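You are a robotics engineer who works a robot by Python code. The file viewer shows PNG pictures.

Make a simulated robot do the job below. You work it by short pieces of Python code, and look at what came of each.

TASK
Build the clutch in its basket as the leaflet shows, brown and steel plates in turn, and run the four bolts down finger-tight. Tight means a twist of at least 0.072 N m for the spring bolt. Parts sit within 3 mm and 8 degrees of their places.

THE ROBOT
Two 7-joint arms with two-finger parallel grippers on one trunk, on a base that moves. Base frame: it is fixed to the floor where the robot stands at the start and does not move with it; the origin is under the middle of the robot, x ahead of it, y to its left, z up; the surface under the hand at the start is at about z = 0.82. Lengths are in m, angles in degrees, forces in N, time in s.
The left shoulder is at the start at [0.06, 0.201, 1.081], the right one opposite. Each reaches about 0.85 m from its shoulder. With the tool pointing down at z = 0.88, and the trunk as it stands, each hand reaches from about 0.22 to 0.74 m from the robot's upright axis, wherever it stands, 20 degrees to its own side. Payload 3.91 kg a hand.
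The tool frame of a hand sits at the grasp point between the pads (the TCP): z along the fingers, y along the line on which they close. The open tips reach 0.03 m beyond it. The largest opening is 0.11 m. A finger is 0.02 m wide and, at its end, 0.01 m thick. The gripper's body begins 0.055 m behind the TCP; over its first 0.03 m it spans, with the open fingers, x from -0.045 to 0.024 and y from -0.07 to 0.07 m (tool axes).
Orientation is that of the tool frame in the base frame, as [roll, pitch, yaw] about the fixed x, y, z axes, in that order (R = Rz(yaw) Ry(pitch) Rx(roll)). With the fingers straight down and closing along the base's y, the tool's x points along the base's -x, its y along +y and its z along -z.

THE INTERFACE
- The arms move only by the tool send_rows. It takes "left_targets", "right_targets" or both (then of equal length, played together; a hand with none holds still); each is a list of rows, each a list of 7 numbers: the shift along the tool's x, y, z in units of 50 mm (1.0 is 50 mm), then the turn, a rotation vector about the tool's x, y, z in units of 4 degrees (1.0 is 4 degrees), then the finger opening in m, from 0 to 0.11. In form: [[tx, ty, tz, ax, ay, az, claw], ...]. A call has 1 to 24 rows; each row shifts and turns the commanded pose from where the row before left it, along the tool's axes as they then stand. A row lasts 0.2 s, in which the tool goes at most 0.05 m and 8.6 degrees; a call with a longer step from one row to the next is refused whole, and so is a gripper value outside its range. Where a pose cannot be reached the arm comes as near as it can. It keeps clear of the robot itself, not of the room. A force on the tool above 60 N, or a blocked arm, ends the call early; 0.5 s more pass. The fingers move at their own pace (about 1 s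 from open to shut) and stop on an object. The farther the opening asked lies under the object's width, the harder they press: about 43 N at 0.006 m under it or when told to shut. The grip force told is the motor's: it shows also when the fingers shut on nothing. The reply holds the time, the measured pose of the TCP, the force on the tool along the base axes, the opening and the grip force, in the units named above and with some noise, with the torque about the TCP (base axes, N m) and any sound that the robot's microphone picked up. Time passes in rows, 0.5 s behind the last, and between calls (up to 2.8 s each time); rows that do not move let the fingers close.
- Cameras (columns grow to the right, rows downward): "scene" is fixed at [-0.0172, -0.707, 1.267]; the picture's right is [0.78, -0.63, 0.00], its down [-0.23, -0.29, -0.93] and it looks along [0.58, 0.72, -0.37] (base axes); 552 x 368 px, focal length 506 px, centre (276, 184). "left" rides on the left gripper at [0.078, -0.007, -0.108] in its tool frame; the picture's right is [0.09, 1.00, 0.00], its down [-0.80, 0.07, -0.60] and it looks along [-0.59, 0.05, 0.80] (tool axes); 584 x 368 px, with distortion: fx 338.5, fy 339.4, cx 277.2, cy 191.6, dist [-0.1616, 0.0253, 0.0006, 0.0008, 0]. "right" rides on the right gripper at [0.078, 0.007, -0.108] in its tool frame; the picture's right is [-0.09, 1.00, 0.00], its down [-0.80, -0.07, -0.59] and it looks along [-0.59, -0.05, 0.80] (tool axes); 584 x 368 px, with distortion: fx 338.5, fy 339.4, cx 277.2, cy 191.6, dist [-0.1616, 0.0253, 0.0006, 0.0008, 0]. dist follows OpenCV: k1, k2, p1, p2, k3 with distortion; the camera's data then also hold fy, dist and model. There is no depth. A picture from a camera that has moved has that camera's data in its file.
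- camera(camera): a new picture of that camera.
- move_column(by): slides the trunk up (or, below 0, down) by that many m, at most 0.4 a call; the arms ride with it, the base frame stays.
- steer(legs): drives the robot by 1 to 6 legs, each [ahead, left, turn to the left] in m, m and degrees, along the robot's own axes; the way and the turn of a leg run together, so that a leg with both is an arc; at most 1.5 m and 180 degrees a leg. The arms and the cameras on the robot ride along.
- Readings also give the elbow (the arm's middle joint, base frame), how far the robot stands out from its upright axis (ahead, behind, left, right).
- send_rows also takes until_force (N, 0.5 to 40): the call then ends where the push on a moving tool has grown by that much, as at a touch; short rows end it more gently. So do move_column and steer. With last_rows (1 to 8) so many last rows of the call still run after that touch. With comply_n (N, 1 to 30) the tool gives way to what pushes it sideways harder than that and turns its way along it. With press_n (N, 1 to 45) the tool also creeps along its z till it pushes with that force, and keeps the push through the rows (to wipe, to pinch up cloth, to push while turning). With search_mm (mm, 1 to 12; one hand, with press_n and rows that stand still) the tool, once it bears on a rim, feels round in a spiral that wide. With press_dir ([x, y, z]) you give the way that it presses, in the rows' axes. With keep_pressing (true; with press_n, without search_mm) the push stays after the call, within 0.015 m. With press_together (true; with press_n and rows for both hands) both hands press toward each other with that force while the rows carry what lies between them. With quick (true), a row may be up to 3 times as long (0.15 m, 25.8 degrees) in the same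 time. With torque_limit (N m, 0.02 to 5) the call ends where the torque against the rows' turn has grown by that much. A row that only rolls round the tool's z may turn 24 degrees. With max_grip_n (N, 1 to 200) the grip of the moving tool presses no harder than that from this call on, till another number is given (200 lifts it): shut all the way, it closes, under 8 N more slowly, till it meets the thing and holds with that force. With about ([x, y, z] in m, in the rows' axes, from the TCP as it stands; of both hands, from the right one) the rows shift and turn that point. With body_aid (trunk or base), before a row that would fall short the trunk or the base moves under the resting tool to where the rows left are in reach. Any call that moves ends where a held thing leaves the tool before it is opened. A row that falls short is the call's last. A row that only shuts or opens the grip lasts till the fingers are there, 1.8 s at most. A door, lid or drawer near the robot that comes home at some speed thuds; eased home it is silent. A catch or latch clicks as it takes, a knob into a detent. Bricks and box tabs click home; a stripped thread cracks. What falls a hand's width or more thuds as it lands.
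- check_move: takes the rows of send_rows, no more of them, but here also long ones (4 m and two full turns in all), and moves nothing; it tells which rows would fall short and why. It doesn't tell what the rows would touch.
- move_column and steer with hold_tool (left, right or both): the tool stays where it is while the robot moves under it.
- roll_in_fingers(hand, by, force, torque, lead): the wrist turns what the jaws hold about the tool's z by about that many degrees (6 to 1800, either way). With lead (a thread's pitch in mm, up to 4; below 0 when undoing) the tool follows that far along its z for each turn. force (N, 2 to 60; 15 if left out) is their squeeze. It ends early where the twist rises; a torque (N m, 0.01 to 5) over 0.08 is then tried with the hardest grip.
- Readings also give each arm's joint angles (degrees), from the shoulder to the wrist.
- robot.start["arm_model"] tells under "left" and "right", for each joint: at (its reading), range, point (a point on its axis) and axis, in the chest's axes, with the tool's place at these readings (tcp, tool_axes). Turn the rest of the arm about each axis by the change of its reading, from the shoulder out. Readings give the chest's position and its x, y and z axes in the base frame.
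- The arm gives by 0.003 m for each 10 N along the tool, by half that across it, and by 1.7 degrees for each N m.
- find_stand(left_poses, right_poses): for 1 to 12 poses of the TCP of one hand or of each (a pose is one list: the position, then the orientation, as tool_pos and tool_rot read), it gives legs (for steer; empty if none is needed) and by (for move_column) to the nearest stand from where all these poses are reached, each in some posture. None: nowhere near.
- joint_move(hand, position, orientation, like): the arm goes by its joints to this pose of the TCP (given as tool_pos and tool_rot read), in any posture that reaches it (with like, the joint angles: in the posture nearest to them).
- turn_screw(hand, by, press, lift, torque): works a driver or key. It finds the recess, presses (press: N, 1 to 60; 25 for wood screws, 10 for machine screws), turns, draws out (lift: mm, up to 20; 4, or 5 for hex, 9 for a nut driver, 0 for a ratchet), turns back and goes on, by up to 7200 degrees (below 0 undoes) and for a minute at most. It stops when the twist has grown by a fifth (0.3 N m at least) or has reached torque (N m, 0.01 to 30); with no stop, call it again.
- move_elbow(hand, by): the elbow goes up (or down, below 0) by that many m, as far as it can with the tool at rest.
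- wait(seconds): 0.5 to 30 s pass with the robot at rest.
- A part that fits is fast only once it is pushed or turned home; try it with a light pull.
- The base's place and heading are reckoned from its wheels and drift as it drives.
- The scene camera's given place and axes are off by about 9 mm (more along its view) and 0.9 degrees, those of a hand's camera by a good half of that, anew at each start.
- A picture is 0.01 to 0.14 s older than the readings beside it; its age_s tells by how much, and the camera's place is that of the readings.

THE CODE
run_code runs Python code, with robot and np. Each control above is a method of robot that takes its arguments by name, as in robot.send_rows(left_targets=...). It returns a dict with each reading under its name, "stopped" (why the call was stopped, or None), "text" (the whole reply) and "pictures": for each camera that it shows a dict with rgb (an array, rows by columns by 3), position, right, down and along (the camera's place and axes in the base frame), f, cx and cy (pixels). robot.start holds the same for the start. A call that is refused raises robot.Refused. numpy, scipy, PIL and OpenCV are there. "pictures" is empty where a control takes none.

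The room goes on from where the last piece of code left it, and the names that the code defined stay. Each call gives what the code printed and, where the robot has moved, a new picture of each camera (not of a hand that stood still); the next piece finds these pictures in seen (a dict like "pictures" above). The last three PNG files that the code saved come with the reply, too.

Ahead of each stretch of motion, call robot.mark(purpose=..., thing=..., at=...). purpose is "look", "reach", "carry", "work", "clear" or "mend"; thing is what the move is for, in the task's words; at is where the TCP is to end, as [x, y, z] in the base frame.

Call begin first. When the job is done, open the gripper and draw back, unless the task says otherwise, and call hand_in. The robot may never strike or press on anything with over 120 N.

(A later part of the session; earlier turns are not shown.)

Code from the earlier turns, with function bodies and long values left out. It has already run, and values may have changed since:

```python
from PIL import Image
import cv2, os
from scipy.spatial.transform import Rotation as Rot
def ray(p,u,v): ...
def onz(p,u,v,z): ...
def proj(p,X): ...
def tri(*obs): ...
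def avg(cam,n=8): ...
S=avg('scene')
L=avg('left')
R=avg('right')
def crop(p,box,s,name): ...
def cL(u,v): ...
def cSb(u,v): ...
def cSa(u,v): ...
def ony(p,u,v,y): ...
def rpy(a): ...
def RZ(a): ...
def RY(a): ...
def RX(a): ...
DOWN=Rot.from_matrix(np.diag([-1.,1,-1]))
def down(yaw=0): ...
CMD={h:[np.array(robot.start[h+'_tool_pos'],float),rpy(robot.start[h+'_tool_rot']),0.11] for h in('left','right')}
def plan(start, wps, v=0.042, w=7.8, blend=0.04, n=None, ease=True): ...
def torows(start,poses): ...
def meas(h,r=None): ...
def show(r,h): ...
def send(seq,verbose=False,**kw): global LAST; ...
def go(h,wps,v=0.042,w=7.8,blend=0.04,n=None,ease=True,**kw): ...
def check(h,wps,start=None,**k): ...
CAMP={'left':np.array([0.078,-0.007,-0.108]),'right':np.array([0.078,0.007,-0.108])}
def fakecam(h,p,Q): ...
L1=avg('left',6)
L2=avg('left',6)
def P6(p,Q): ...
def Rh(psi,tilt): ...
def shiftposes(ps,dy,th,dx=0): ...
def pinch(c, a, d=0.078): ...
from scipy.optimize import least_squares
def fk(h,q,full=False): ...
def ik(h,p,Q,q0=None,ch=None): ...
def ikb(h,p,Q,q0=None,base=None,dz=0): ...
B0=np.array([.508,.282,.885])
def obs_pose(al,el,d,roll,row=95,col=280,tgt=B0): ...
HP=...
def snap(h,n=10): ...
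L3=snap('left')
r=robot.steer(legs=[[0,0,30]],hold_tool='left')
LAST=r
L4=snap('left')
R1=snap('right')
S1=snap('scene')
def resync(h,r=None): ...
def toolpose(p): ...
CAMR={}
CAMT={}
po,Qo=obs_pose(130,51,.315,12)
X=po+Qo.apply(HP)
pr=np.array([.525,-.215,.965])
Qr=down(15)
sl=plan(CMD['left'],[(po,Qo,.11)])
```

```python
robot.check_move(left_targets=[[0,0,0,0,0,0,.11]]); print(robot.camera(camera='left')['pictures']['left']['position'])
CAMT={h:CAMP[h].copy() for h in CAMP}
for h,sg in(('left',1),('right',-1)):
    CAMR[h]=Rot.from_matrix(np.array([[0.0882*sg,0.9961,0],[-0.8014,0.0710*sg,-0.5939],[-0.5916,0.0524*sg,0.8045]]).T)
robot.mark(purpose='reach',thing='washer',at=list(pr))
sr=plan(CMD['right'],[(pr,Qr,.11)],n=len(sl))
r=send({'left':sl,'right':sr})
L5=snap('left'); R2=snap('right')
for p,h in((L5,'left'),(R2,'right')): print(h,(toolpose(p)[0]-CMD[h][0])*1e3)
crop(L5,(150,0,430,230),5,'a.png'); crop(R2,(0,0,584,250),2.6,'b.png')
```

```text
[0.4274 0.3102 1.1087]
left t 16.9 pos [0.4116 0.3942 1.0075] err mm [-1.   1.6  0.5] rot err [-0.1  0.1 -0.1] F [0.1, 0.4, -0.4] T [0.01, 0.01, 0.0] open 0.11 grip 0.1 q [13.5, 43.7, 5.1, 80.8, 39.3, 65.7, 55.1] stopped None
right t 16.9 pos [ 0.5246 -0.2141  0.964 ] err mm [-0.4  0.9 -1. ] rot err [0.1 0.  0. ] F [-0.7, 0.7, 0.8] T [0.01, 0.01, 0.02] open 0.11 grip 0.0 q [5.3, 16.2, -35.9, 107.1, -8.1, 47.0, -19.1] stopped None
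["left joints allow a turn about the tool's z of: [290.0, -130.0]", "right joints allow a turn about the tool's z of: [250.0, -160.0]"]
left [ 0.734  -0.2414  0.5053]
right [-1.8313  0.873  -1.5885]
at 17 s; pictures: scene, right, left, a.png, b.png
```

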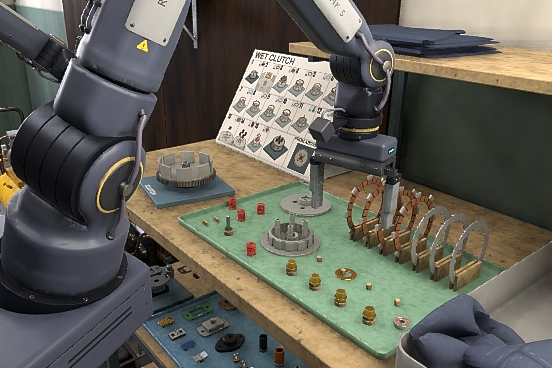

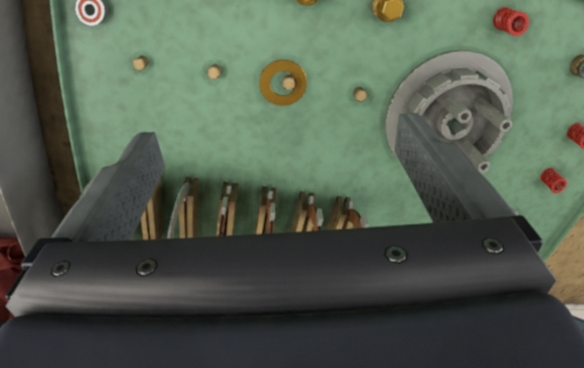

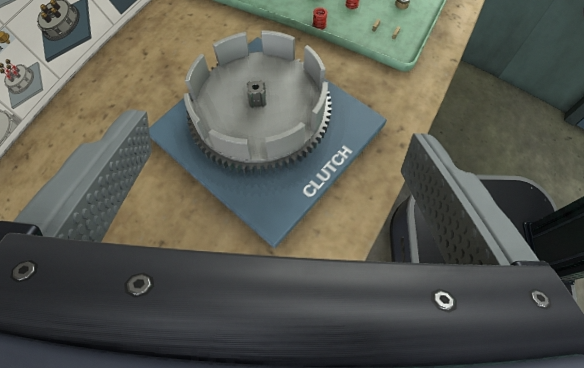

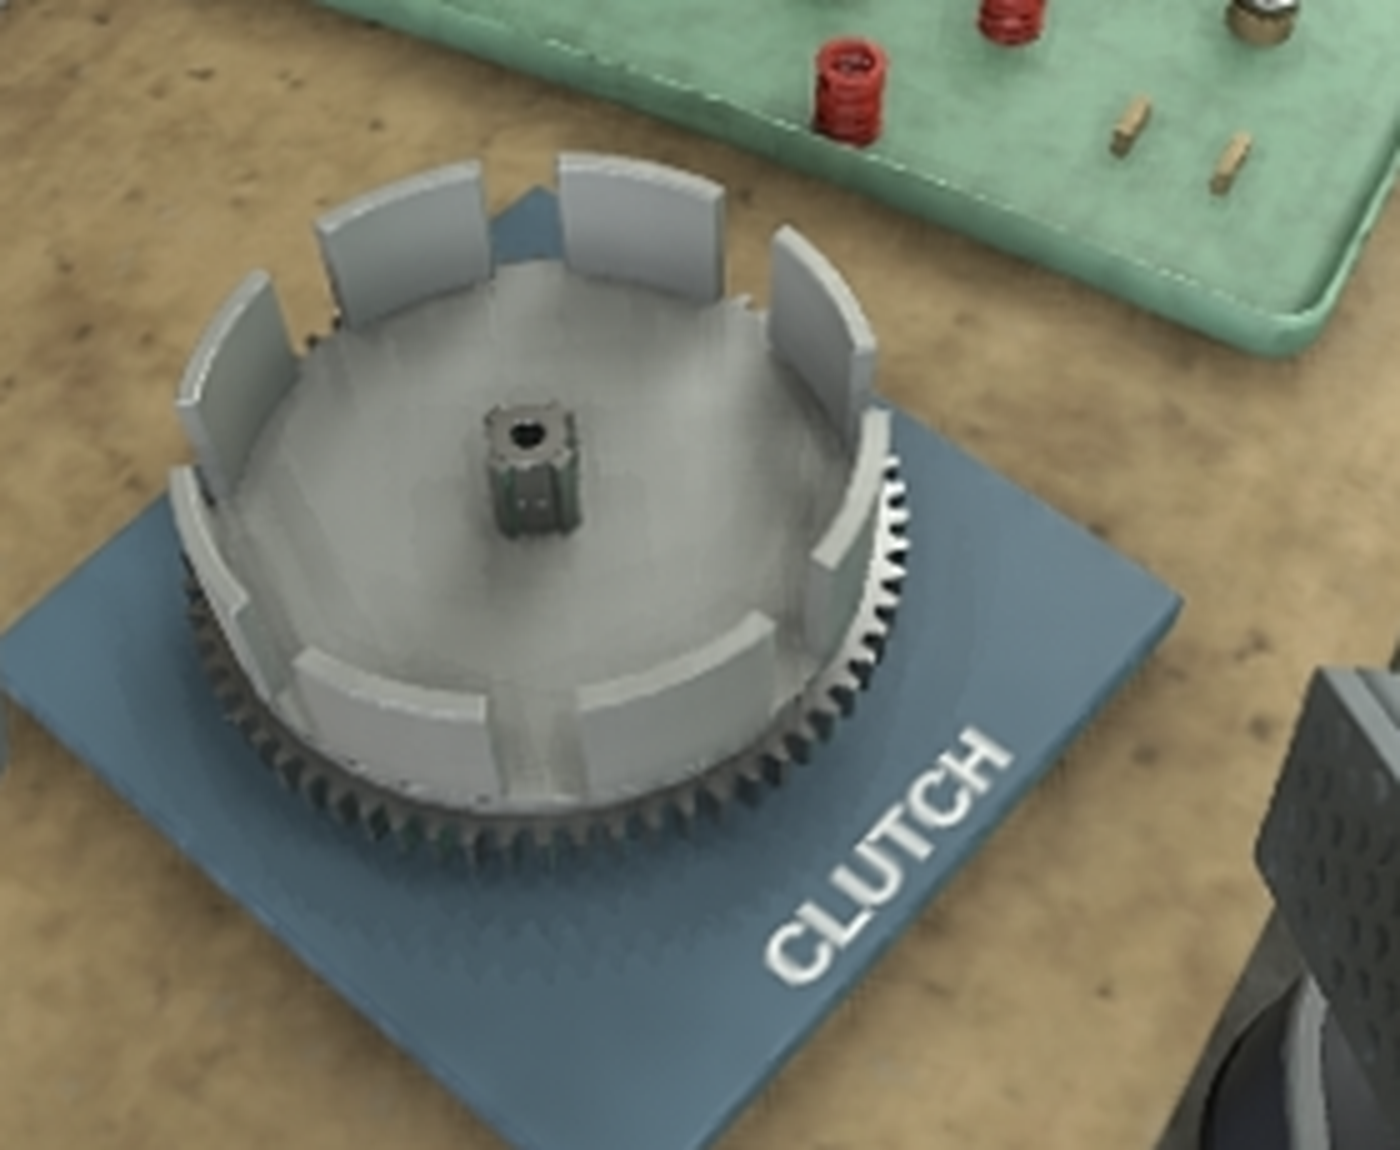

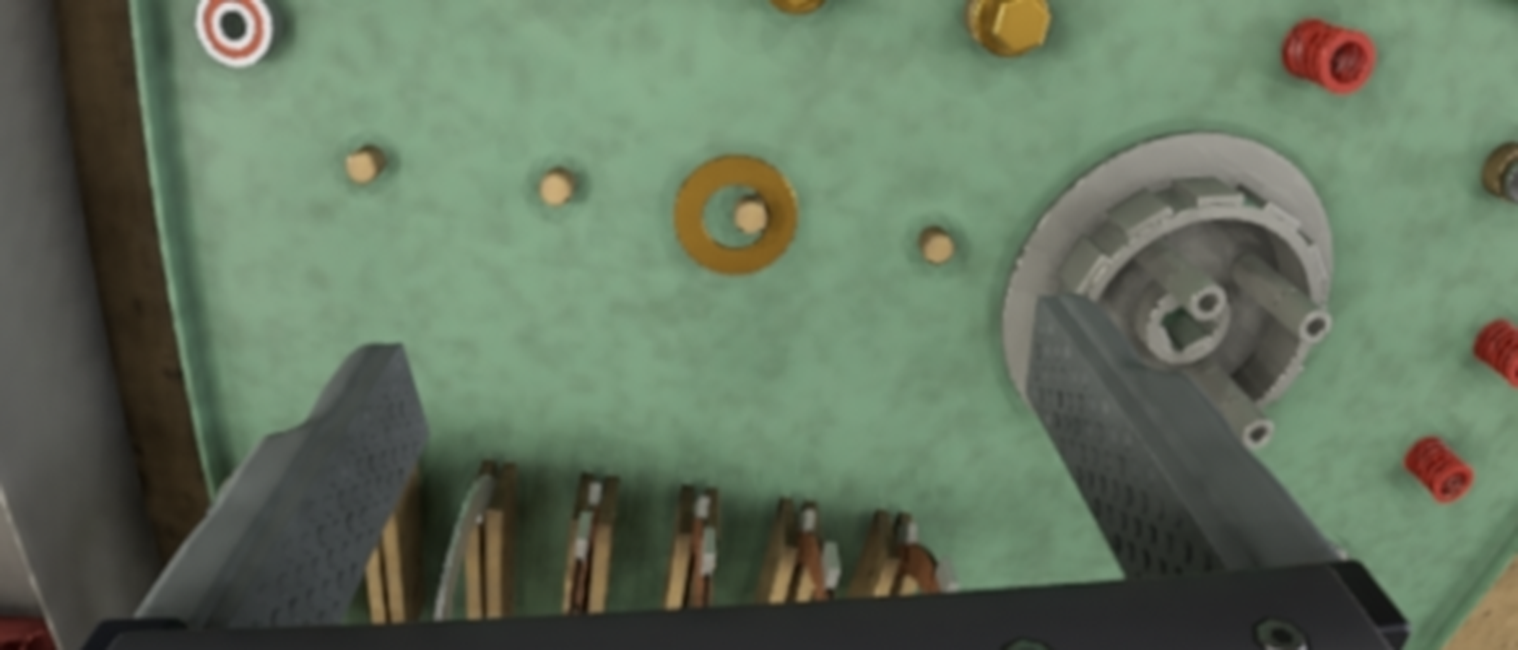

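```python
from scipy.ndimage import gaussian_filter, binary_erosion, maximum_filter
from scipy.sparse import lil_matrix
S['hand']='scene';S['epoch']=0
S1['hand']='scene'
V={}
def addview(n,p,cmd=None,reading=None,op=0.11):
    v=dict(p); v['name']=n; v['op']=op
    if p['hand']!='scene':
        t,Q=toolpose(p); ts=[t]; 
        if reading is not None: ts.append(np.array(reading))
        if cmd is not None: ts+= [np.array(cmd)]
        v['t']=np.mean(ts,0); v['Q']=Q; v['sig']=0.001/np.sqrt(len(ts))
    v['d']=np.zeros(6); V[n]=v; return v
addview('S',S); addview('L',L,None,robot.start['left_tool_pos']); addview('R',R,None,robot.start['right_tool_pos'])
addview('L1',L1,[0.7474,0.3452,1.0986],[0.7478,0.3449,1.0989]); addview('L2',L2,[0.7297,0.3152,0.9973],[0.7303,0.3153,0.9976]); addview('L3',L3,[.505,.295,1.],[0.5051,0.2948,1.0016])
addview('L4',L4,None,[0.5028,0.2966,0.9996]); addview('R1',R1,None,[0.4434,-0.0502,1.1825]); addview('L5',L5,CMD['left'][0],LAST['left_tool_pos']); addview('R2',R2,CMD['right'][0],LAST['right_tool_pos'])
HE={'left':np.zeros(6),'right':np.zeros(6),'scene':np.zeros(6)}; EP=np.zeros(3)
def camof(v,he=None,d=None,ep=None):
    h=v['hand']; he=HE[h] if he is None else he; d=v['d'] if d is None else d; ep=EP if ep is None else ep
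    if h=='scene':
        M=Rot.from_rotvec(he[3:]).as_matrix()@np.c_[S['right'],S['down'],S['along']]; pos=S['position']+he[:3]
    else:
        Q=Rot.from_rotvec(d[3:])*v['Q']; pos=v['t']+d[:3]+Q.apply(CAMT[h]+he[:3]); M=(Q*Rot.from_rotvec(he[3:])*CAMR[h]).as_matrix()
        if v['epoch']==0:
            E=Rot.from_rotvec([0,0,ep[2]]).as_matrix(); pos=E@pos+[ep[0],ep[1],0]; M=E@M
    c={k:v[k] for k in('f','cx','cy','fy','dist','rgb') if k in v}; c.update(position=pos,right=M[:,0],down=M[:,1],along=M[:,2]); return c
def gmask(v):
    H,W=v['rgb'].shape[:2]; m=np.ones((H,W),np.uint8)
    if v['hand']=='left':
        cv2.fillPoly(m,[np.array([[0,215],[120,105],[152,106],[156,155],[108,236],[440,255],[396,172],[408,128],[435,130],[545,255],[584,275],[584,368],[0,368]])],0)
    elif v['hand']=='right':
        cv2.fillPoly(m,[np.array([[0,275],[35,235],[133,127],[160,127],[170,168],[140,235],[430,218],[390,150],[396,108],[425,110],[530,212],[584,240],[584,368],[0,368]])],0)
    return m
def ortho(c,O,ex,ey,nx,ny,res,img=None,interp=cv2.INTER_CUBIC):
    gx,gy=np.meshgrid(np.arange(nx),np.arange(ny)); X=np.array(O)+res*(gx.reshape(-1,1)*np.array(ex)+gy.reshape(-1,1)*np.array(ey))
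    uv=proj(c,X); D=X-c['position']; z=D@c['along']; bad=(z<0.02)|(np.linalg.norm(D,axis=1)>z*1.75); uv[bad]=-100
    uv=uv.reshape(ny,nx,2).astype(np.float32)
    return cv2.remap(c['rgb'] if img is None else img,uv[...,0],uv[...,1],interp,borderValue=0)
def planetracks(names,O,ex,ey,nx,ny,res,colorok,half=14,search=12,thr=.72,step=16,blur=1.3):
    O,ex,ey=map(np.array,(O,ex,ey)); G={};Mk={};C={}
    for n in names:
        c=C[n]=camof(V[n]); im=ortho(c,O,ex,ey,nx,ny,res).astype(np.float32); m=(ortho(c,O,ex,ey,nx,ny,res,gmask(V[n]),cv2.INTER_NEAREST)>0)&colorok(cv2.GaussianBlur(im,(0,0),1.0))
        g=np.log(im.mean(2)+10); mf=m.astype(np.float32)
        G[n]=((gaussian_filter(g*mf,blur)/(gaussian_filter(mf,blur)+1e-6)-gaussian_filter(g*mf,6)/(gaussian_filter(mf,6)+1e-6))*mf).astype(np.float32)
        Mk[n]=cv2.erode(m.astype(np.uint8),np.ones((2*half+3,2*half+3),np.uint8),borderValue=0)>0
    T=[]; b=half+search+1
    for y in range(b,ny-b,step):
        for x in range(b,nx-b,step):
            X=O+res*(x*ex+y*ey); vis=[n for n in names if Mk[n][y,x]]
            if len(vis)<2: continue
            ref=min(vis,key=lambda n:np.linalg.norm(C[n]['position']-X)); tpl=G[ref][y-half:y+half+1,x-half:x+half+1]; tr={ref:proj(C[ref],X)[0]}
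            for n in vis:
                if n==ref: continue
                s=cv2.matchTemplate(G[n][y-half-search:y+half+search+1,x-half-search:x+half+search+1],tpl,cv2.TM_CCOEFF_NORMED)
                j,i=np.unravel_index(s.argmax(),s.shape)
                if s[j,i]<thr or min(i,j)==0 or max(i,j)==2*search: continue
                di=.5*(s[j,i-1]-s[j,i+1])/(s[j,i-1]-2*s[j,i]+s[j,i+1]); dj=.5*(s[j-1,i]-s[j+1,i])/(s[j-1,i]-2*s[j,i]+s[j+1,i])
                tr[n]=proj(C[n],X+res*((i+di-search)*ex+(j+dj-search)*ey))[0]
            if len(tr)>1: T.append((X,tr))
    return T
green=lambda im:(im[...,1]>im[...,0]*1.15)&(im[...,1]>im[...,2]*1.05)&(im[...,1]>60)
wood=lambda im:(im[...,0]>im[...,1]*1.05)&(im[...,1]>im[...,2]*1.12)&(im[...,0]>45)
hn=[n for n in V if n not in('S','L1')]
Tt=planetracks(hn,[.39,-.40,.822],[1,0,0],[0,1,0],360,540,.001,green)
Tw=planetracks(hn,[.33,-.45,.82],[1,0,0],[0,1,0],480,1050,.001,wood)
from collections import Counter
print(len(Tt),Counter(tuple(sorted(t[1])) for t in Tt)); print(len(Tw),Counter(tuple(sorted(t[1])) for t in Tw))
ims=[ortho(camof(V[n]),[.33,-.45,.821],[0,1,0],[1,0,0],1050,480,.001) for n in('L','R1','R2')]
Image.fromarray(np.vstack(ims)).save('a.png')
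```

```text
137 Counter({('R', 'R1', 'R2'): 36, ('L', 'R1'): 35, ('L', 'R', 'R1'): 16, ('R', 'R1'): 10, ('L', 'R'): 10, ('L', 'R', 'R1', 'R2'): 7, ('L', 'R1', 'R2'): 7, ('R', 'R2'): 5, ('R1', 'R2'): 4, ('L3', 'L4'): 4, ('L', 'L3'): 1, ('L', 'L4', 'R1', 'R2'): 1, ('L', 'L3', 'L4', 'R'): 1})
259 Counter({('L', 'L3', 'L4'): 68, ('L', 'R1'): 66, ('L3', 'L4'): 57, ('L', 'L3', 'L4', 'R', 'R1'): 15, ('L', 'L3'): 7, ('L5', 'R1'): 6, ('L5', 'R', 'R1'): 6, ('L', 'L3', 'L4', 'R'): 6, ('L5', 'R'): 5, ('L3', 'L5'): 5, ('L', 'L4', 'R1'): 4, ('L', 'L3', 'L4', 'R1'): 3, ('L', 'L5', 'R', 'R1'): 2, ('L', 'R', 'R1'): 2, ('L', 'L5', 'R1'): 2, ('L', 'L4'): 2, ('L', 'L5'): 1, ('L', 'L3', 'R1'): 1, ('L', 'L3', 'R'): 1})
at 17 s; pictures: a.png
```

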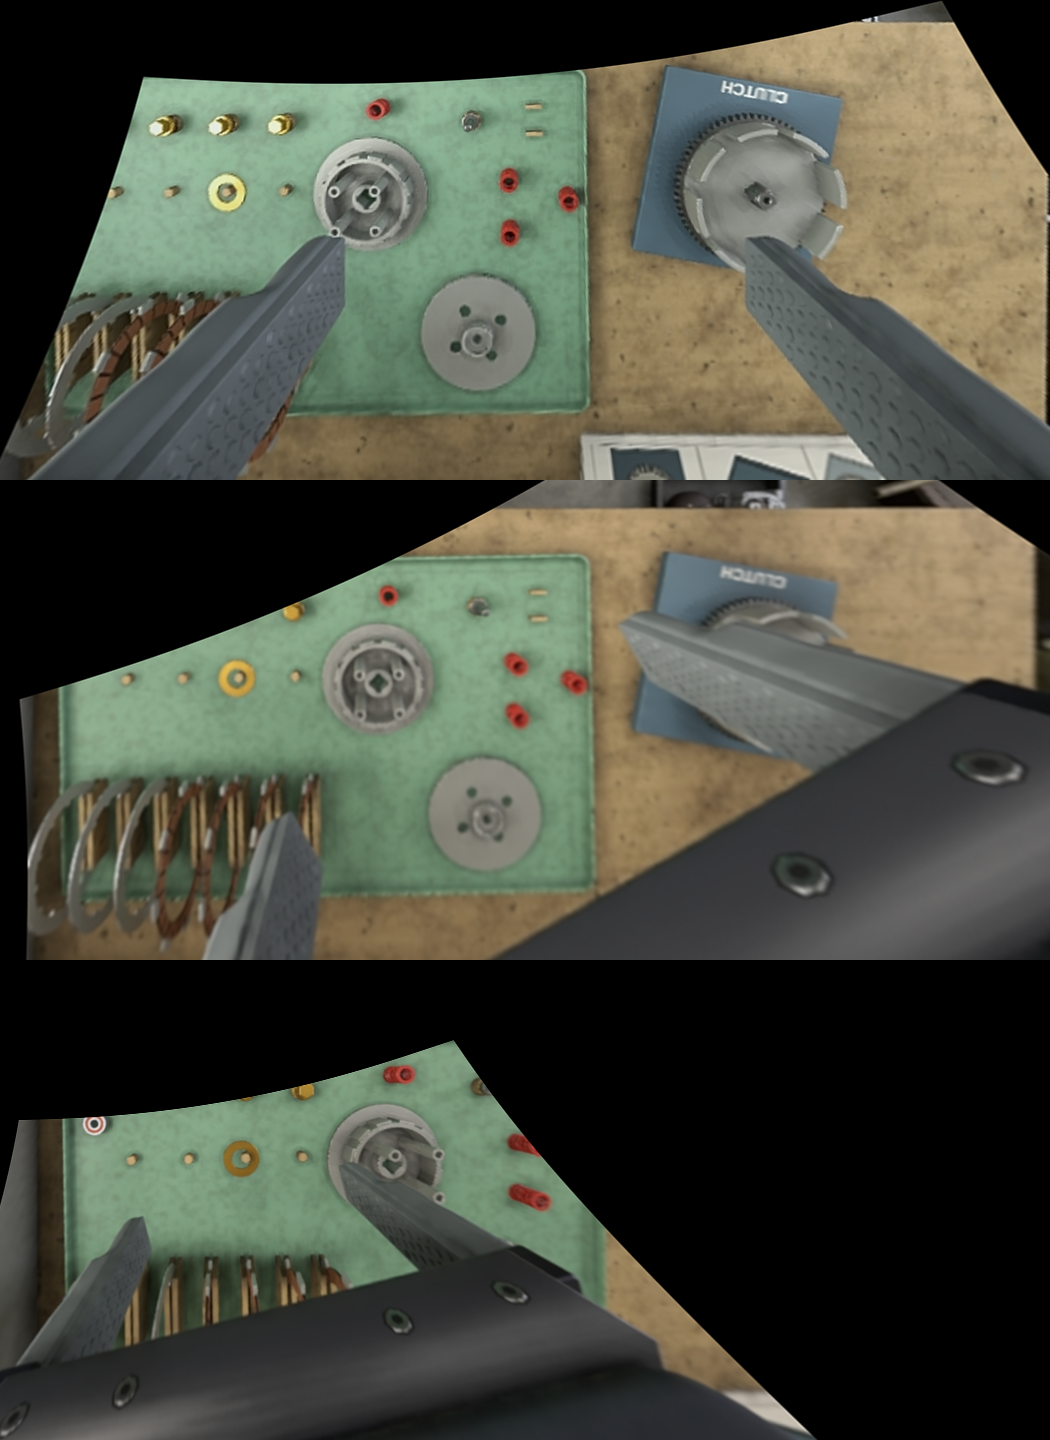

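```python
def undist(v,uv):
    uv=np.array(uv,float).reshape(-1,1,2)
    if 'dist' in v:
        K=np.array([[v['f'],0,v['cx']],[0,v['fy'],v['cy']],[0,0,1]])
        return cv2.undistortPointsIter(uv,K,np.array(v['dist'],float),None,None,(3,50,1e-10))[:,0]
    return (uv[:,0]-[v['cx'],v['cy']])/v['f']
PL={'tray':0.822,'table':0.82}
TR={}   # group -> (plane or None, sigma px, list of {view:uv})
TOOLPTS=[] # (hand, xyz in tool, uv, sigma)
def BA(verbose=True):
    global EP
    names=[n for n in V if any(n in t for g in TR.values() for t in g[2])]; vi={n:i for i,n in enumerate(names)}; pk=list(PL)
    ov=[];ot=[];ox=[];os_=[];tp=[];og=[];k=0
    for g,(pl,sg,ts) in TR.items():
        for t in ts:
            for n,uv in t.items(): ov.append(vi[n]);ot.append(k);ox.append(uv);os_.append(sg*(1 if n!='S' else 1.3));og.append(g)
            tp.append(pk.index(pl) if pl else -1);k+=1
    ov,ot,ox,os_,tp,og=map(np.array,(ov,ot,ox,os_,tp,og)); xn=np.zeros((len(ov),3));xn[:,2]=1
    for n in names: xn[ov==vi[n],:2]=undist(V[n],ox[ov==vi[n]])
    ff=np.array([V[n]['f'] for n in names])[ov]; xu=xn/np.linalg.norm(xn,axis=1,keepdims=True); wt=np.ones(len(ov)); npk=len(pk)
    hs=['left','right','scene']
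    def unpack(x): return {h:x[6*i:6*i+6] for i,h in enumerate(hs)},x[18:21],x[21:21+npk],x[21+npk:].reshape(-1,6)
    def core(x):
        he,ep,pz,d=unpack(x); cs=[camof(V[n],he[V[n]['hand']],d[i],ep) for i,n in enumerate(names)]
        O=np.array([c['position'] for c in cs])[ov]; M=np.array([np.c_[c['right'],c['down'],c['along']] for c in cs])[ov]
        D=np.einsum('nij,nj->ni',M,xu); W=(np.eye(3)-D[:,:,None]*D[:,None,:])*wt[:,None,None]
        A=np.zeros((k,3,3));b=np.zeros((k,3)); np.add.at(A,ot,W); np.add.at(b,ot,np.einsum('nij,nj->ni',W,O))
        m=tp>=0; A[m,2,2]+=1e6; b[m,2]+=1e6*pz[tp[m]]
        X=np.linalg.solve(A,b[...,None])[...,0]; Y=np.einsum('nji,nj->ni',M,X[ot]-O)
        return (Y[:,:2]/Y[:,2:]-xn[:,:2])*ff[:,None],Y[:,2],X
    sig=np.array([[V[n].get('sig',1e-5)]*3+[np.radians(.1)]*3 for n in names])
    def f(x):
        he,ep,pz,d=unpack(x); e=core(x)[0]/os_[:,None]; a=np.linalg.norm(e,axis=1,keepdims=True)+1e-9; e=e/a*np.sqrt(4*np.log1p(a*a/4))
        pr=[he[h]/np.r_[[s]*3,[np.radians(r)]*3] for h,s,r in(('left',.004,.5),('right',.004,.5),('scene',.009,.9))]
        tpr=[]
        for h,X,uv,sg in TOOLPTS:
            Y=(Rot.from_rotvec(he[h][3:])*CAMR[h]).inv().apply(np.array(X)-CAMT[h]-he[h][:3]); tpr+=list((Y[:2]/Y[2]-undist(robot.start['pictures'][h],uv)[0])*338.5/sg)
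        return np.r_[e.ravel(),np.concatenate(pr),ep/[.008,.008,.02],(d/sig).ravel(),(pz-[PL0[p] for p in pk])/.01,tpr]
    x=np.r_[np.concatenate([HE[h] for h in hs]),EP,[PL[p] for p in pk],np.concatenate([V[n]['d'] for n in names])]
    wt=(ff/core(x)[1]/1000)**2
    s=least_squares(f,x,x_scale=1e-3,max_nfev=25); he,EP,pz,d=unpack(s.x); HE.update(he); PL.update(dict(zip(pk,pz)))
    for i,n in enumerate(names): V[n]['d']=d[i].copy()
    sd=np.sqrt(np.diag(np.linalg.inv(s.jac.T@s.jac))); e,_,X=core(s.x); en=np.linalg.norm(e,axis=1)
    if verbose:
        for i,h in enumerate(hs): print(h,'mm',np.round(HE[h][:3]*1e3,1),'+-',np.round(sd[6*i:6*i+3]*1e3,1),'deg',np.round(np.degrees(HE[h][3:]),2),'+-',np.round(np.degrees(sd[6*i+3:6*i+6]),2))
        print('EP',EP,'PL',{p:round(z,4) for p,z in PL.items()},sd[21:21+npk])
        print({g:(len(TR[g][2]),round(float(np.median(en[og==g])),2)) for g in TR if len(TR[g][2])})
        print({n:(int((ov==vi[n]).sum()),round(float(np.median(en[ov==vi[n]])),2),np.round(V[n]['d'][:3]*1e3,1).tolist()) for n in names})
    return X
PL0=dict(PL)
TR['tray']=('tray',.5,[t[1] for t in Tt]); TR['table']=('table',.5,[t[1] for t in Tw])
BA()
def retrack(names=None):
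    hn=names or [n for n in V if n not in('S','L1','L2')]
    TR['tray']=('tray',.5,[t[1] for t in planetracks(hn,[.39,-.40,PL['tray']],[1,0,0],[0,1,0],360,540,.001,green,half=11,search=4,step=14,thr=.7)])
    TR['table']=('table',.5,[t[1] for t in planetracks(hn,[.33,-.45,PL['table']],[1,0,0],[0,1,0],480,1050,.001,wood,half=11,search=4,step=18,thr=.7)])
retrack(); BA();
```

```text
left mm [-8.6  0.6  6.6] +- [1.3 0.7 2. ] deg [ 0.03 -0.27 -0.02] +- [0.08 0.1  0.12]
right mm [-3.9 -0.2 -4.3] +- [1.4 1.3 2. ] deg [-0.2  -0.15 -0.7 ] +- [0.09 0.1  0.13]
scene mm [ 0. -0. -0.] +- [9. 9. 9.] deg [ 0. -0. -0.] +- [0.9 0.9 0.9]
EP [ 0.     -0.0001  0.0155] PL {'tray': np.float64(0.8264), 'table': np.float64(0.8223)} [0.0019 0.0019]
{'tray': (137, 0.11), 'table': (259, 0.07)}
{'L': (258, 0.08, [0.1, 0.6, 0.2]), 'R': (122, 0.12, [-0.4, -0.5, 0.3]), 'L3': (169, 0.06, [0.2, -0.1, -0.1]), 'L4': (161, 0.06, [-0.4, -0.4, 0.0]), 'R1': (223, 0.1, [0.0, 0.4, 0.0]), 'L5': (27, 0.13, [0.1, -0.1, -0.2]), 'R2': (60, 0.11, [0.2, 0.1, -0.1])}
left mm [-8.5  0.5  6.5] +- [1.2 0.7 1.9] deg [ 0.03 -0.27 -0.05] +- [0.07 0.07 0.1 ]
right mm [-4.3 -0.2 -4.7] +- [1.3 1.3 1.9] deg [-0.19 -0.12 -0.73] +- [0.07 0.08 0.11]
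scene mm [ 0.  0. -0.] +- [9. 9. 9.] deg [ 0. -0. -0.] +- [0.9 0.9 0.9]
EP [ 0.     -0.0002  0.0157] PL {'tray': np.float64(0.8268), 'table': np.float64(0.8226)} [0.0019 0.0019]
{'tray': (239, 0.15), 'table': (281, 0.07)}
{'L': (393, 0.08, [0.1, 0.6, 0.3]), 'R': (229, 0.15, [-0.4, -0.5, 0.4]), 'L3': (175, 0.06, [0.2, -0.1, -0.1]), 'L4': (171, 0.06, [-0.5, -0.4, 0.1]), 'R1': (311, 0.11, [-0.0, 0.3, -0.0]), 'L5': (123, 0.1, [0.1, -0.1, -0.3]), 'R2': (116, 0.15, [0.2, 0.2, -0.1])}
at 17 s; pictures: none, as the robot has not moved
```

```python
def overlay(c,box,s,name,pts=(),lines=(),gain=1):
    im=np.array(Image.fromarray(np.clip(c['rgb']*float(gain),0,255).astype(np.uint8)).crop(box).resize((int((box[2]-box[0])*s),int((box[3]-box[1])*s)),Image.LANCZOS))
    tf=lambda X:((proj(c,X)-box[:2]+.5)*s-.5)
    for X in lines:
        cv2.polylines(im,[np.round(tf(X)*16).astype(np.int32)],False,(0,255,255),1,cv2.LINE_AA,4)
    for X in pts:
        u=np.round(tf(X)[0]*16).astype(int); cv2.circle(im,(int(u[0]),int(u[1])),40,(255,0,255),-1,cv2.LINE_AA,4)
    if name: Image.fromarray(im).save(name)
    return im
def vpose(v): return v['t']+v['d'][:3],Rot.from_rotvec(v['d'][3:])*v['Q']
def fingerlines(t,Q,op):
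    return [t+Q.apply(np.array([[.01,s*op/2,-.02],[.01,s*op/2,.03],[-.01,s*op/2,.03],[-.01,s*op/2,-.02]])) for s in(1,-1)]+[t+Q.apply(np.array([[.01,s*op/2,.03],[.01,s*(op/2+.01),.03]])) for s in(1,-1)]
ims=[]
for n in('L3','R2'):
    c=camof(V[n]); ls=fingerlines(*vpose(V[n]),.11)
    ims.append(np.hstack([overlay(c,(90,95,190,195),7,None,lines=ls,gain=1.3),overlay(c,(370,95,470,195),7,None,lines=ls,gain=1.3)]))
Image.fromarray(np.vstack(ims)).save('a.png')
ey=np.array([.15,0,.26]);ey/=np.linalg.norm(ey)
ims=[ortho(camof(V[n]),np.array([.765,.60,.82])+ey*.32,[0,-1,0],-ey,500,340,.001) for n in('L1','L2','L5','S')]
Image.fromarray(np.vstack([np.hstack(ims[:2]),np.hstack(ims[2:])])).save('b.png')
```

```text
at 17 s; pictures: a.png, b.png
```

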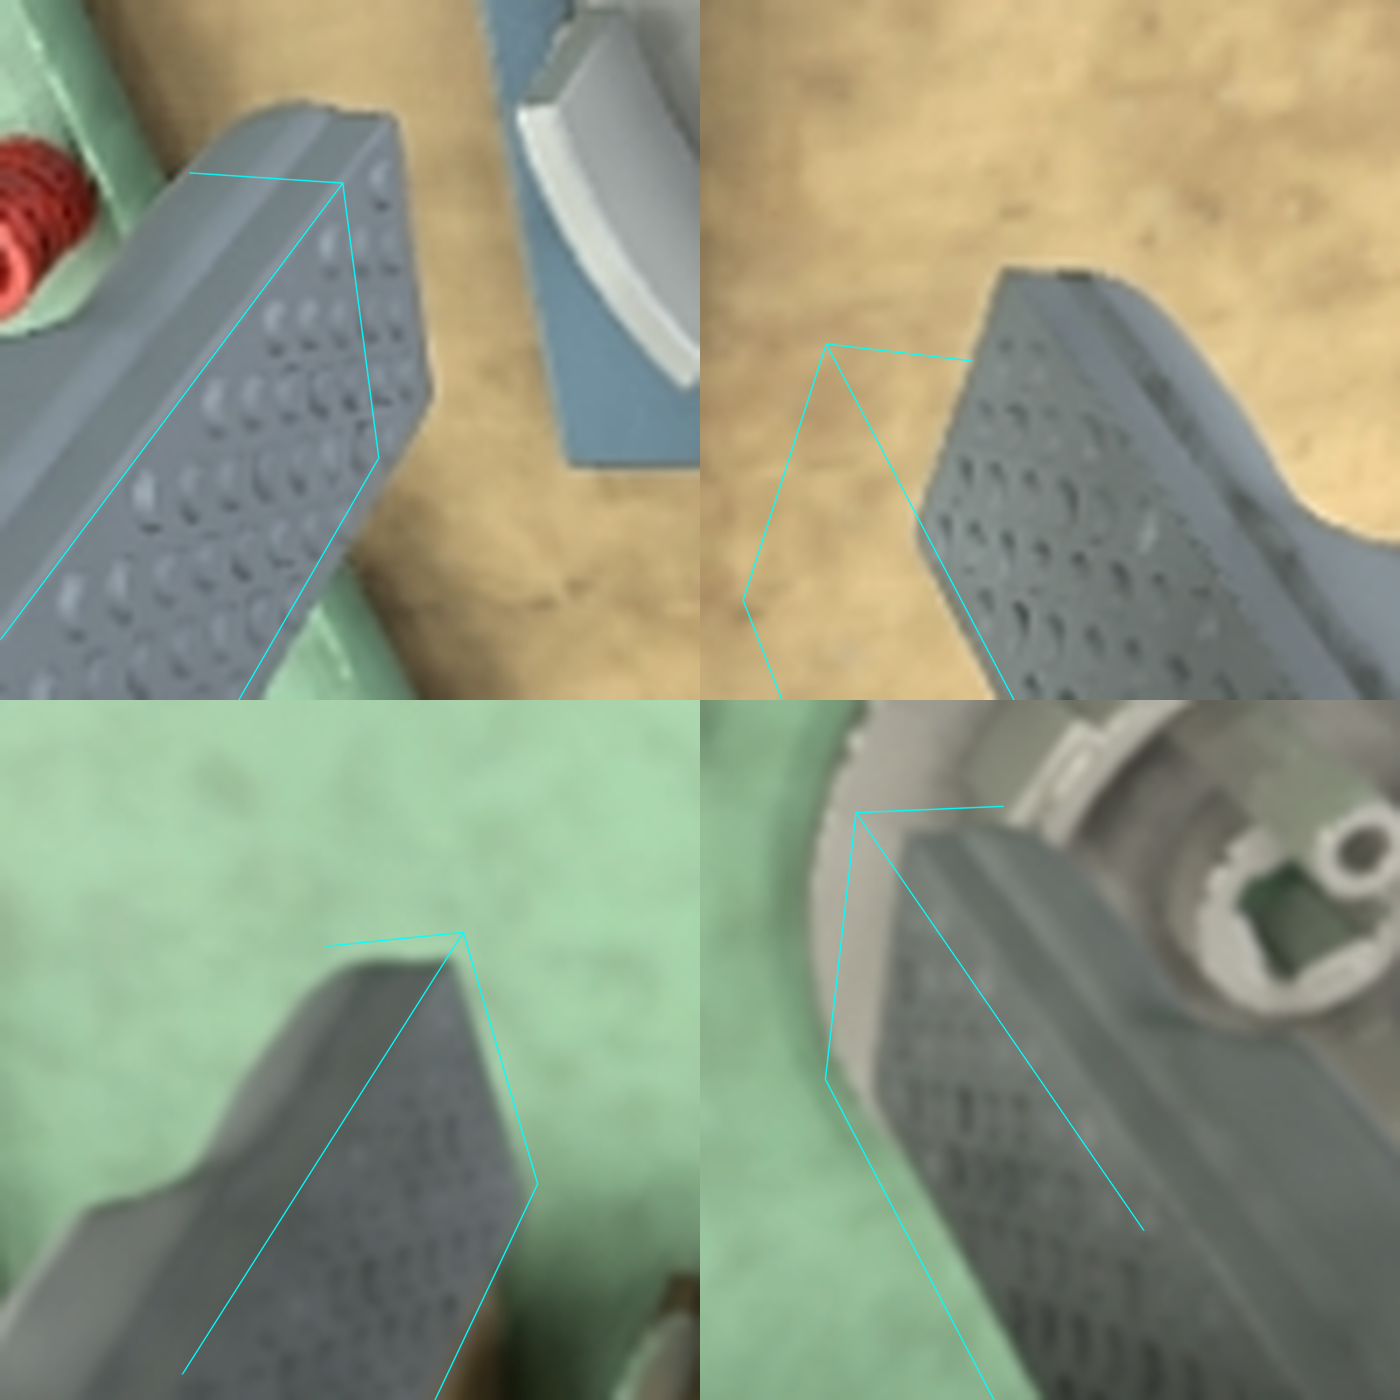

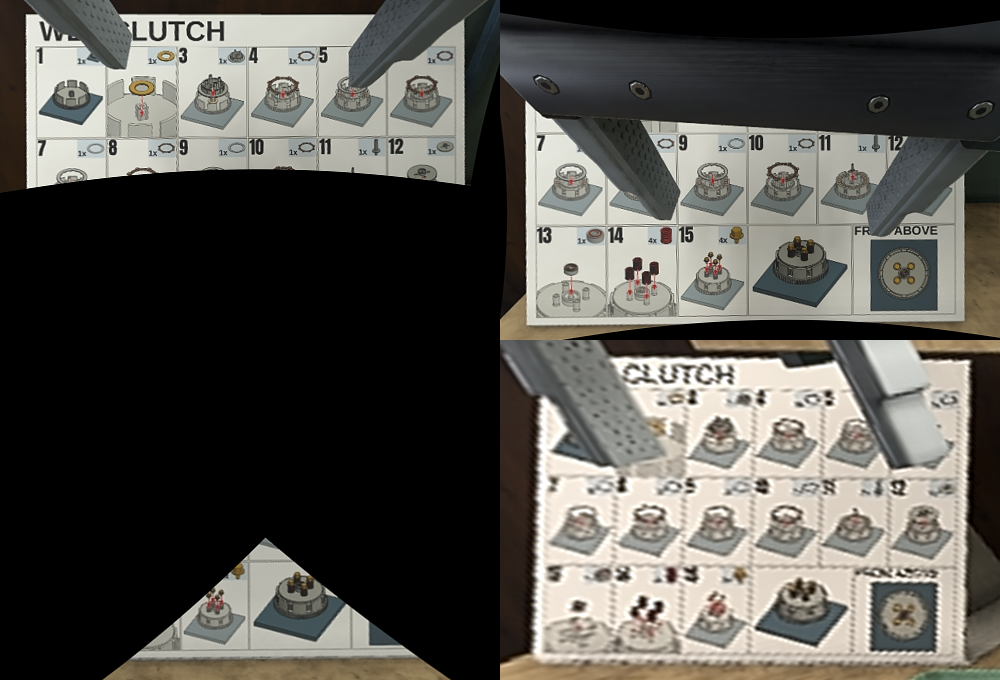

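```python
anyc=lambda im:im.mean(2)>8
V['S']['rgb']=S1['rgb']
O=np.array([.765,.60,.82])+ey*.32
Tl=planetracks(['L1','L2','L5'],O,[0,-1,0],-ey,500,340,.001,anyc,half=9,search=6,step=10,thr=.85)
TR['leaf']=(None,.6,[t[1] for t in Tl]); print(len(Tl),Counter(tuple(sorted(t[1])) for t in Tl))
X=BA()
ims=[]
for n in('L4','R2'):
    c=camof(V[n]); ls=fingerlines(*vpose(V[n]),.11)
    ims.append(np.hstack([overlay(c,(110,95,180,175),10,None,lines=ls,gain=1.3),overlay(c,(370,95,440,175),10,None,lines=ls,gain=1.3)]))
Image.fromarray(np.vstack(ims)).save('a.png')
```

```text
121 Counter({('L2', 'L5'): 80, ('L1', 'L2'): 41})
left mm [-10.3  -0.   10. ] +- [0.7 0.6 1.2] deg [ 0.03 -0.3  -0.03] +- [0.06 0.07 0.09]
right mm [-5.7 -0.7 -1.4] +- [1.1 1.1 1.2] deg [-0.18 -0.11 -0.7 ] +- [0.07 0.08 0.1 ]
scene mm [-0.  0.  0.] +- [9. 9. 9.] deg [ 0. -0. -0.] +- [0.9 0.9 0.9]
EP [0.0002 0.     0.016 ] PL {'tray': np.float64(0.8239), 'table': np.float64(0.8197)} [0.0012 0.0012]
{'tray': (239, 0.15), 'table': (281, 0.07), 'leaf': (121, 0.12)}
{'L': (393, 0.08, [-0.2, 0.3, 0.2]), 'R': (229, 0.15, [-0.3, -0.3, 0.3]), 'L1': (41, 0.13, [0.5, -0.2, 0.0]), 'L2': (121, 0.08, [-0.3, 0.5, 0.1]), 'L3': (175, 0.05, [0.1, -0.4, -0.1]), 'L4': (171, 0.06, [-0.5, -0.3, 0.2]), 'R1': (311, 0.11, [0.1, 0.1, -0.3]), 'L5': (203, 0.12, [0.1, -0.1, -0.4]), 'R2': (116, 0.15, [0.2, 0.2, -0.0])}
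at 17 s; pictures: a.png
```

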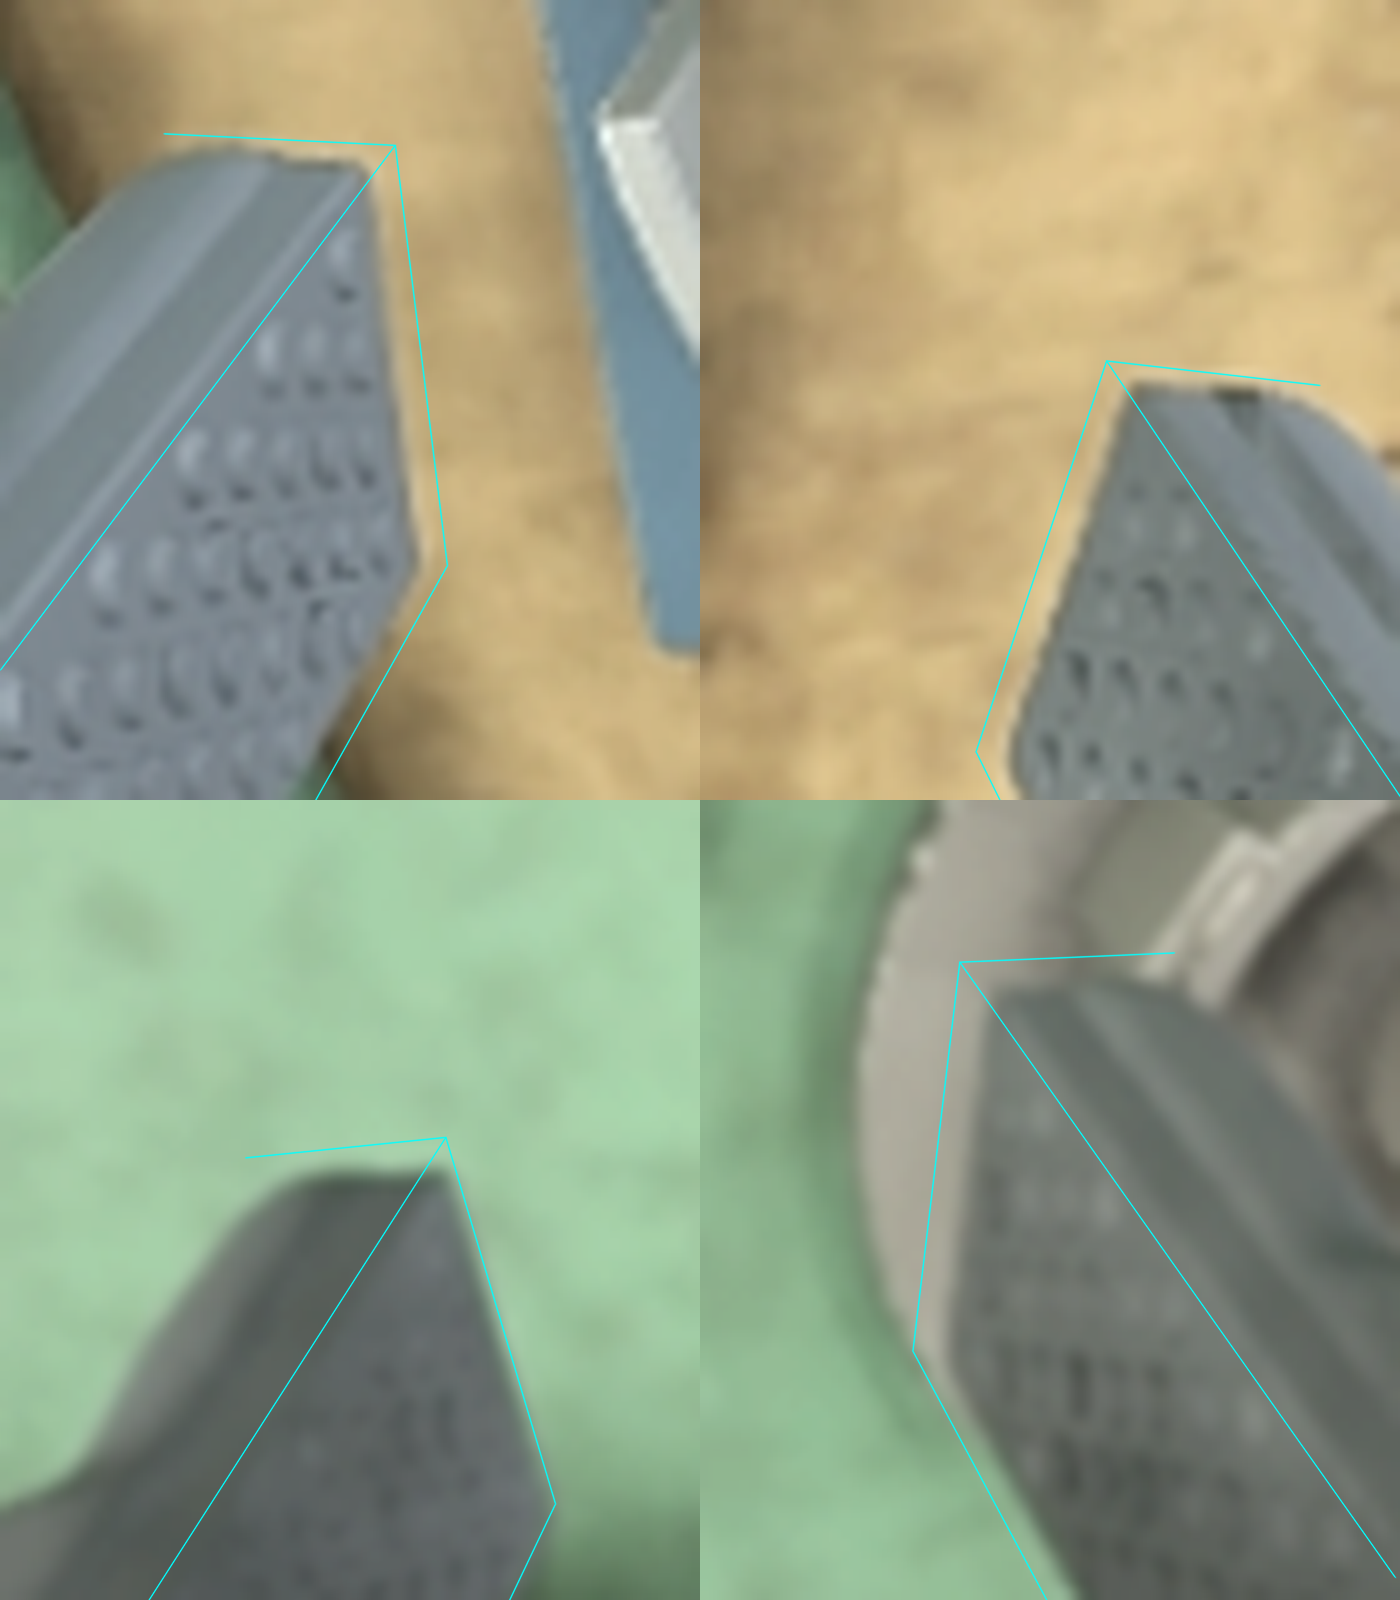

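```python
a,b,c_=.0097,.0558,.0293
TOOLPTS[:]=[('left',[a,-b,c_],(146.7,111.0),.8),('left',[-a,-b,c_],(151.7,150.5),.8),('left',[a,b,c_],(412.5,132.7),.8),('left',[-a,b,c_],(400.3,170.3),.8),
('right',[a,-b,c_],(154.2,131.5),.8),('right',[-a,-b,c_],(164.8,166.5),.8),('right',[a,b,c_],(399.2,113.5),.8),('right',[-a,b,c_],(394.2,151.0),.8)]
V['S']['rgb']=S['rgb']
def c5(u,v): return 150+(u+.5)/5-.5,(v+.5)/5-.5
def c26(u,v): return (u+.5)/2.6-.5,(v+.5)/2.6-.5
TR['man']=(None,1.,[{'S':cSb(357,192),'L':cL(727,786),'L3':c5(527,476),'L5':c5(526,433)},
 {'S':cSb(158,492),'L':cL(435,45),'L5':c5(1182,598)},{'S':cSb(697,385),'L':cL(75,920),'L3':c5(106,806),'L5':c5(541,187)},
 {'S':cSb(1088,640),'R1':c26(587,181),'R2':c26(1207,302)},{'S':cSb(997,591),'R1':c26(655,209),'R2':c26(1314,325)},{'S':cSb(1100,556),'R1':c26(628,271),'R2':c26(1257,432)},
 {'S':cSa(271,993),'R1':c26(274,59),'R2':c26(555,187)},{'S':cSa(67,878),'R1':c26(372,97),'R2':c26(750,215)},{'S':cSb(1291,850),'R1':c26(473,135),'R2':c26(937,246)}])
PL0['table']=.82
BA(False)
TR['strack']=('tray',.7,[t[1] for t in planetracks(['S','R','R1','L'],[.39,-.40,PL['tray']],[1,0,0],[0,1,0],360,540,.001,green,half=14,search=6,step=14,thr=.6,blur=2.2) if 'S' in t[1]])
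TR['swood']=('table',.7,[t[1] for t in planetracks(['S','L4','L5','R1','L'],[.33,-.45,PL['table']],[1,0,0],[0,1,0],480,1050,.001,wood,half=16,search=6,step=14,thr=.6,blur=3) if 'S' in t[1]])
X=BA(); i0=sum(len(TR[g][2]) for g in list(TR)[:list(TR).index('man')]); print(X[i0:i0+9])
def C(n): return camof(V[n])
def top(n,cx,cy,z,half,res=0.0002,gain=1.,grid=None):
    N=int(2*half/res); im=ortho(C(n) if isinstance(n,str) else n,[cx+half,cy+half,z],[0,-1,0],[-1,0,0],N+1,N+1,res); im=np.clip(im*float(gain),0,255).astype(np.uint8)
    for r in grid or []: cv2.circle(im,(N//2*16,N//2*16),int(r/res*16),(0,255,255),1,cv2.LINE_AA,4)
    cv2.drawMarker(im,(N//2,N//2),(255,0,255),cv2.MARKER_CROSS,9,1); return im
Image.fromarray(np.hstack([top(n,.521,-.213,.826,.03,.00015,grid=[.01,.018]) for n in('L','R','R1','R2')])).save('a.png')
```

```text
left mm [-10.3  -0.1  10.3] +- [0.3 0.2 0.3] deg [ 0.03 -0.31  0.  ] +- [0.06 0.07 0.06]
right mm [-4.9 -1.4 -1.3] +- [0.3 0.3 0.4] deg [-0.17 -0.11 -0.65] +- [0.07 0.07 0.07]
scene mm [ 9.4  8.7 -1. ] +- [1.6 1.  1.1] deg [-0.48 -0.74  0.49] +- [0.04 0.06 0.07]
EP [ 0.     -0.0001  0.0158] PL {'tray': np.float64(0.8232), 'table': np.float64(0.819)} [0.0005 0.0005]
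{'tray': (239, 0.14), 'table': (281, 0.06), 'leaf': (121, 0.12), 'man': (9, 0.28), 'strack': (95, 0.1), 'swood': (242, 0.09)}
{'S': (346, 0.12, [-0.0, -0.0, 0.0]), 'L': (595, 0.08, [-0.4, 0.2, 0.4]), 'R': (314, 0.14, [-0.2, -0.2, 0.5]), 'L1': (41, 0.13, [0.4, -0.2, 0.1]), 'L2': (121, 0.09, [-0.2, 0.5, 0.1]), 'L3': (177, 0.06, [0.2, -0.3, -0.1]), 'L4': (261, 0.06, [-0.5, -0.4, 0.1]), 'R1': (487, 0.11, [0.0, 0.3, -0.2]), 'L5': (327, 0.09, [-0.1, -0.1, -0.4]), 'R2': (122, 0.15, [0.3, 0.1, -0.2])}
[[ 0.5104  0.2841  0.885 ]
 [ 0.4032  0.2162  0.8305]
 [ 0.5781  0.1868  0.8323]
 [ 0.515  -0.0854  0.8682]
 [ 0.5137 -0.0501  0.8682]
 [ 0.5488 -0.0495  0.8686]
 [ 0.5316 -0.2588  0.8312]
 [ 0.5302 -0.2041  0.8313]
 [ 0.5283 -0.1492  0.8314]]
at 17 s; pictures: a.png
```

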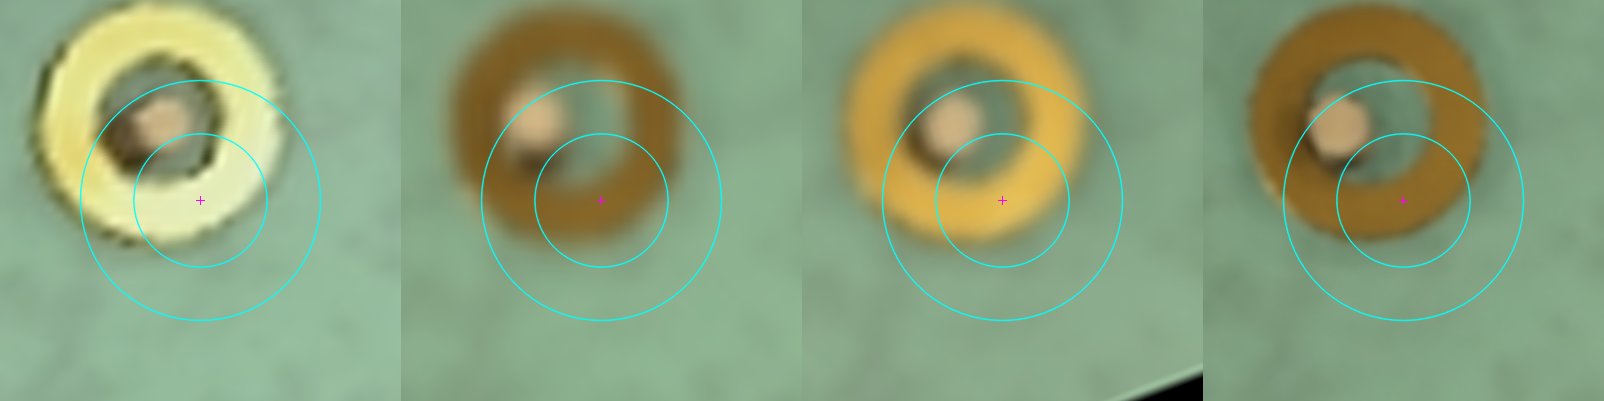

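```python
BC=np.array([.5104,.2841])
Image.fromarray(np.hstack([top(n,*BC,.890,.07,.00025,grid=[.0585,.0625]) for n in('L','L4','L5')])).save('a.png')
Image.fromarray(np.vstack([np.hstack([top(n,*BC,z,.015,.0001,grid=[.007,.0087],gain=1.3) for n in('L','L3','L4','L5')]) for z in(.885,.862,.858)])).save('b.png')
HC=np.array([.5319,-.0674])
Image.fromarray(np.vstack([np.hstack([top(n,*HC,z,.06,.00025,grid=g) for n in('L','R1','R2')]) for z,g in((.826,[.056]),(.848,[.043,.037,.008,.012]))])).save('c.png')
```

```text
at 17 s; pictures: a.png, b.png, c.png
```

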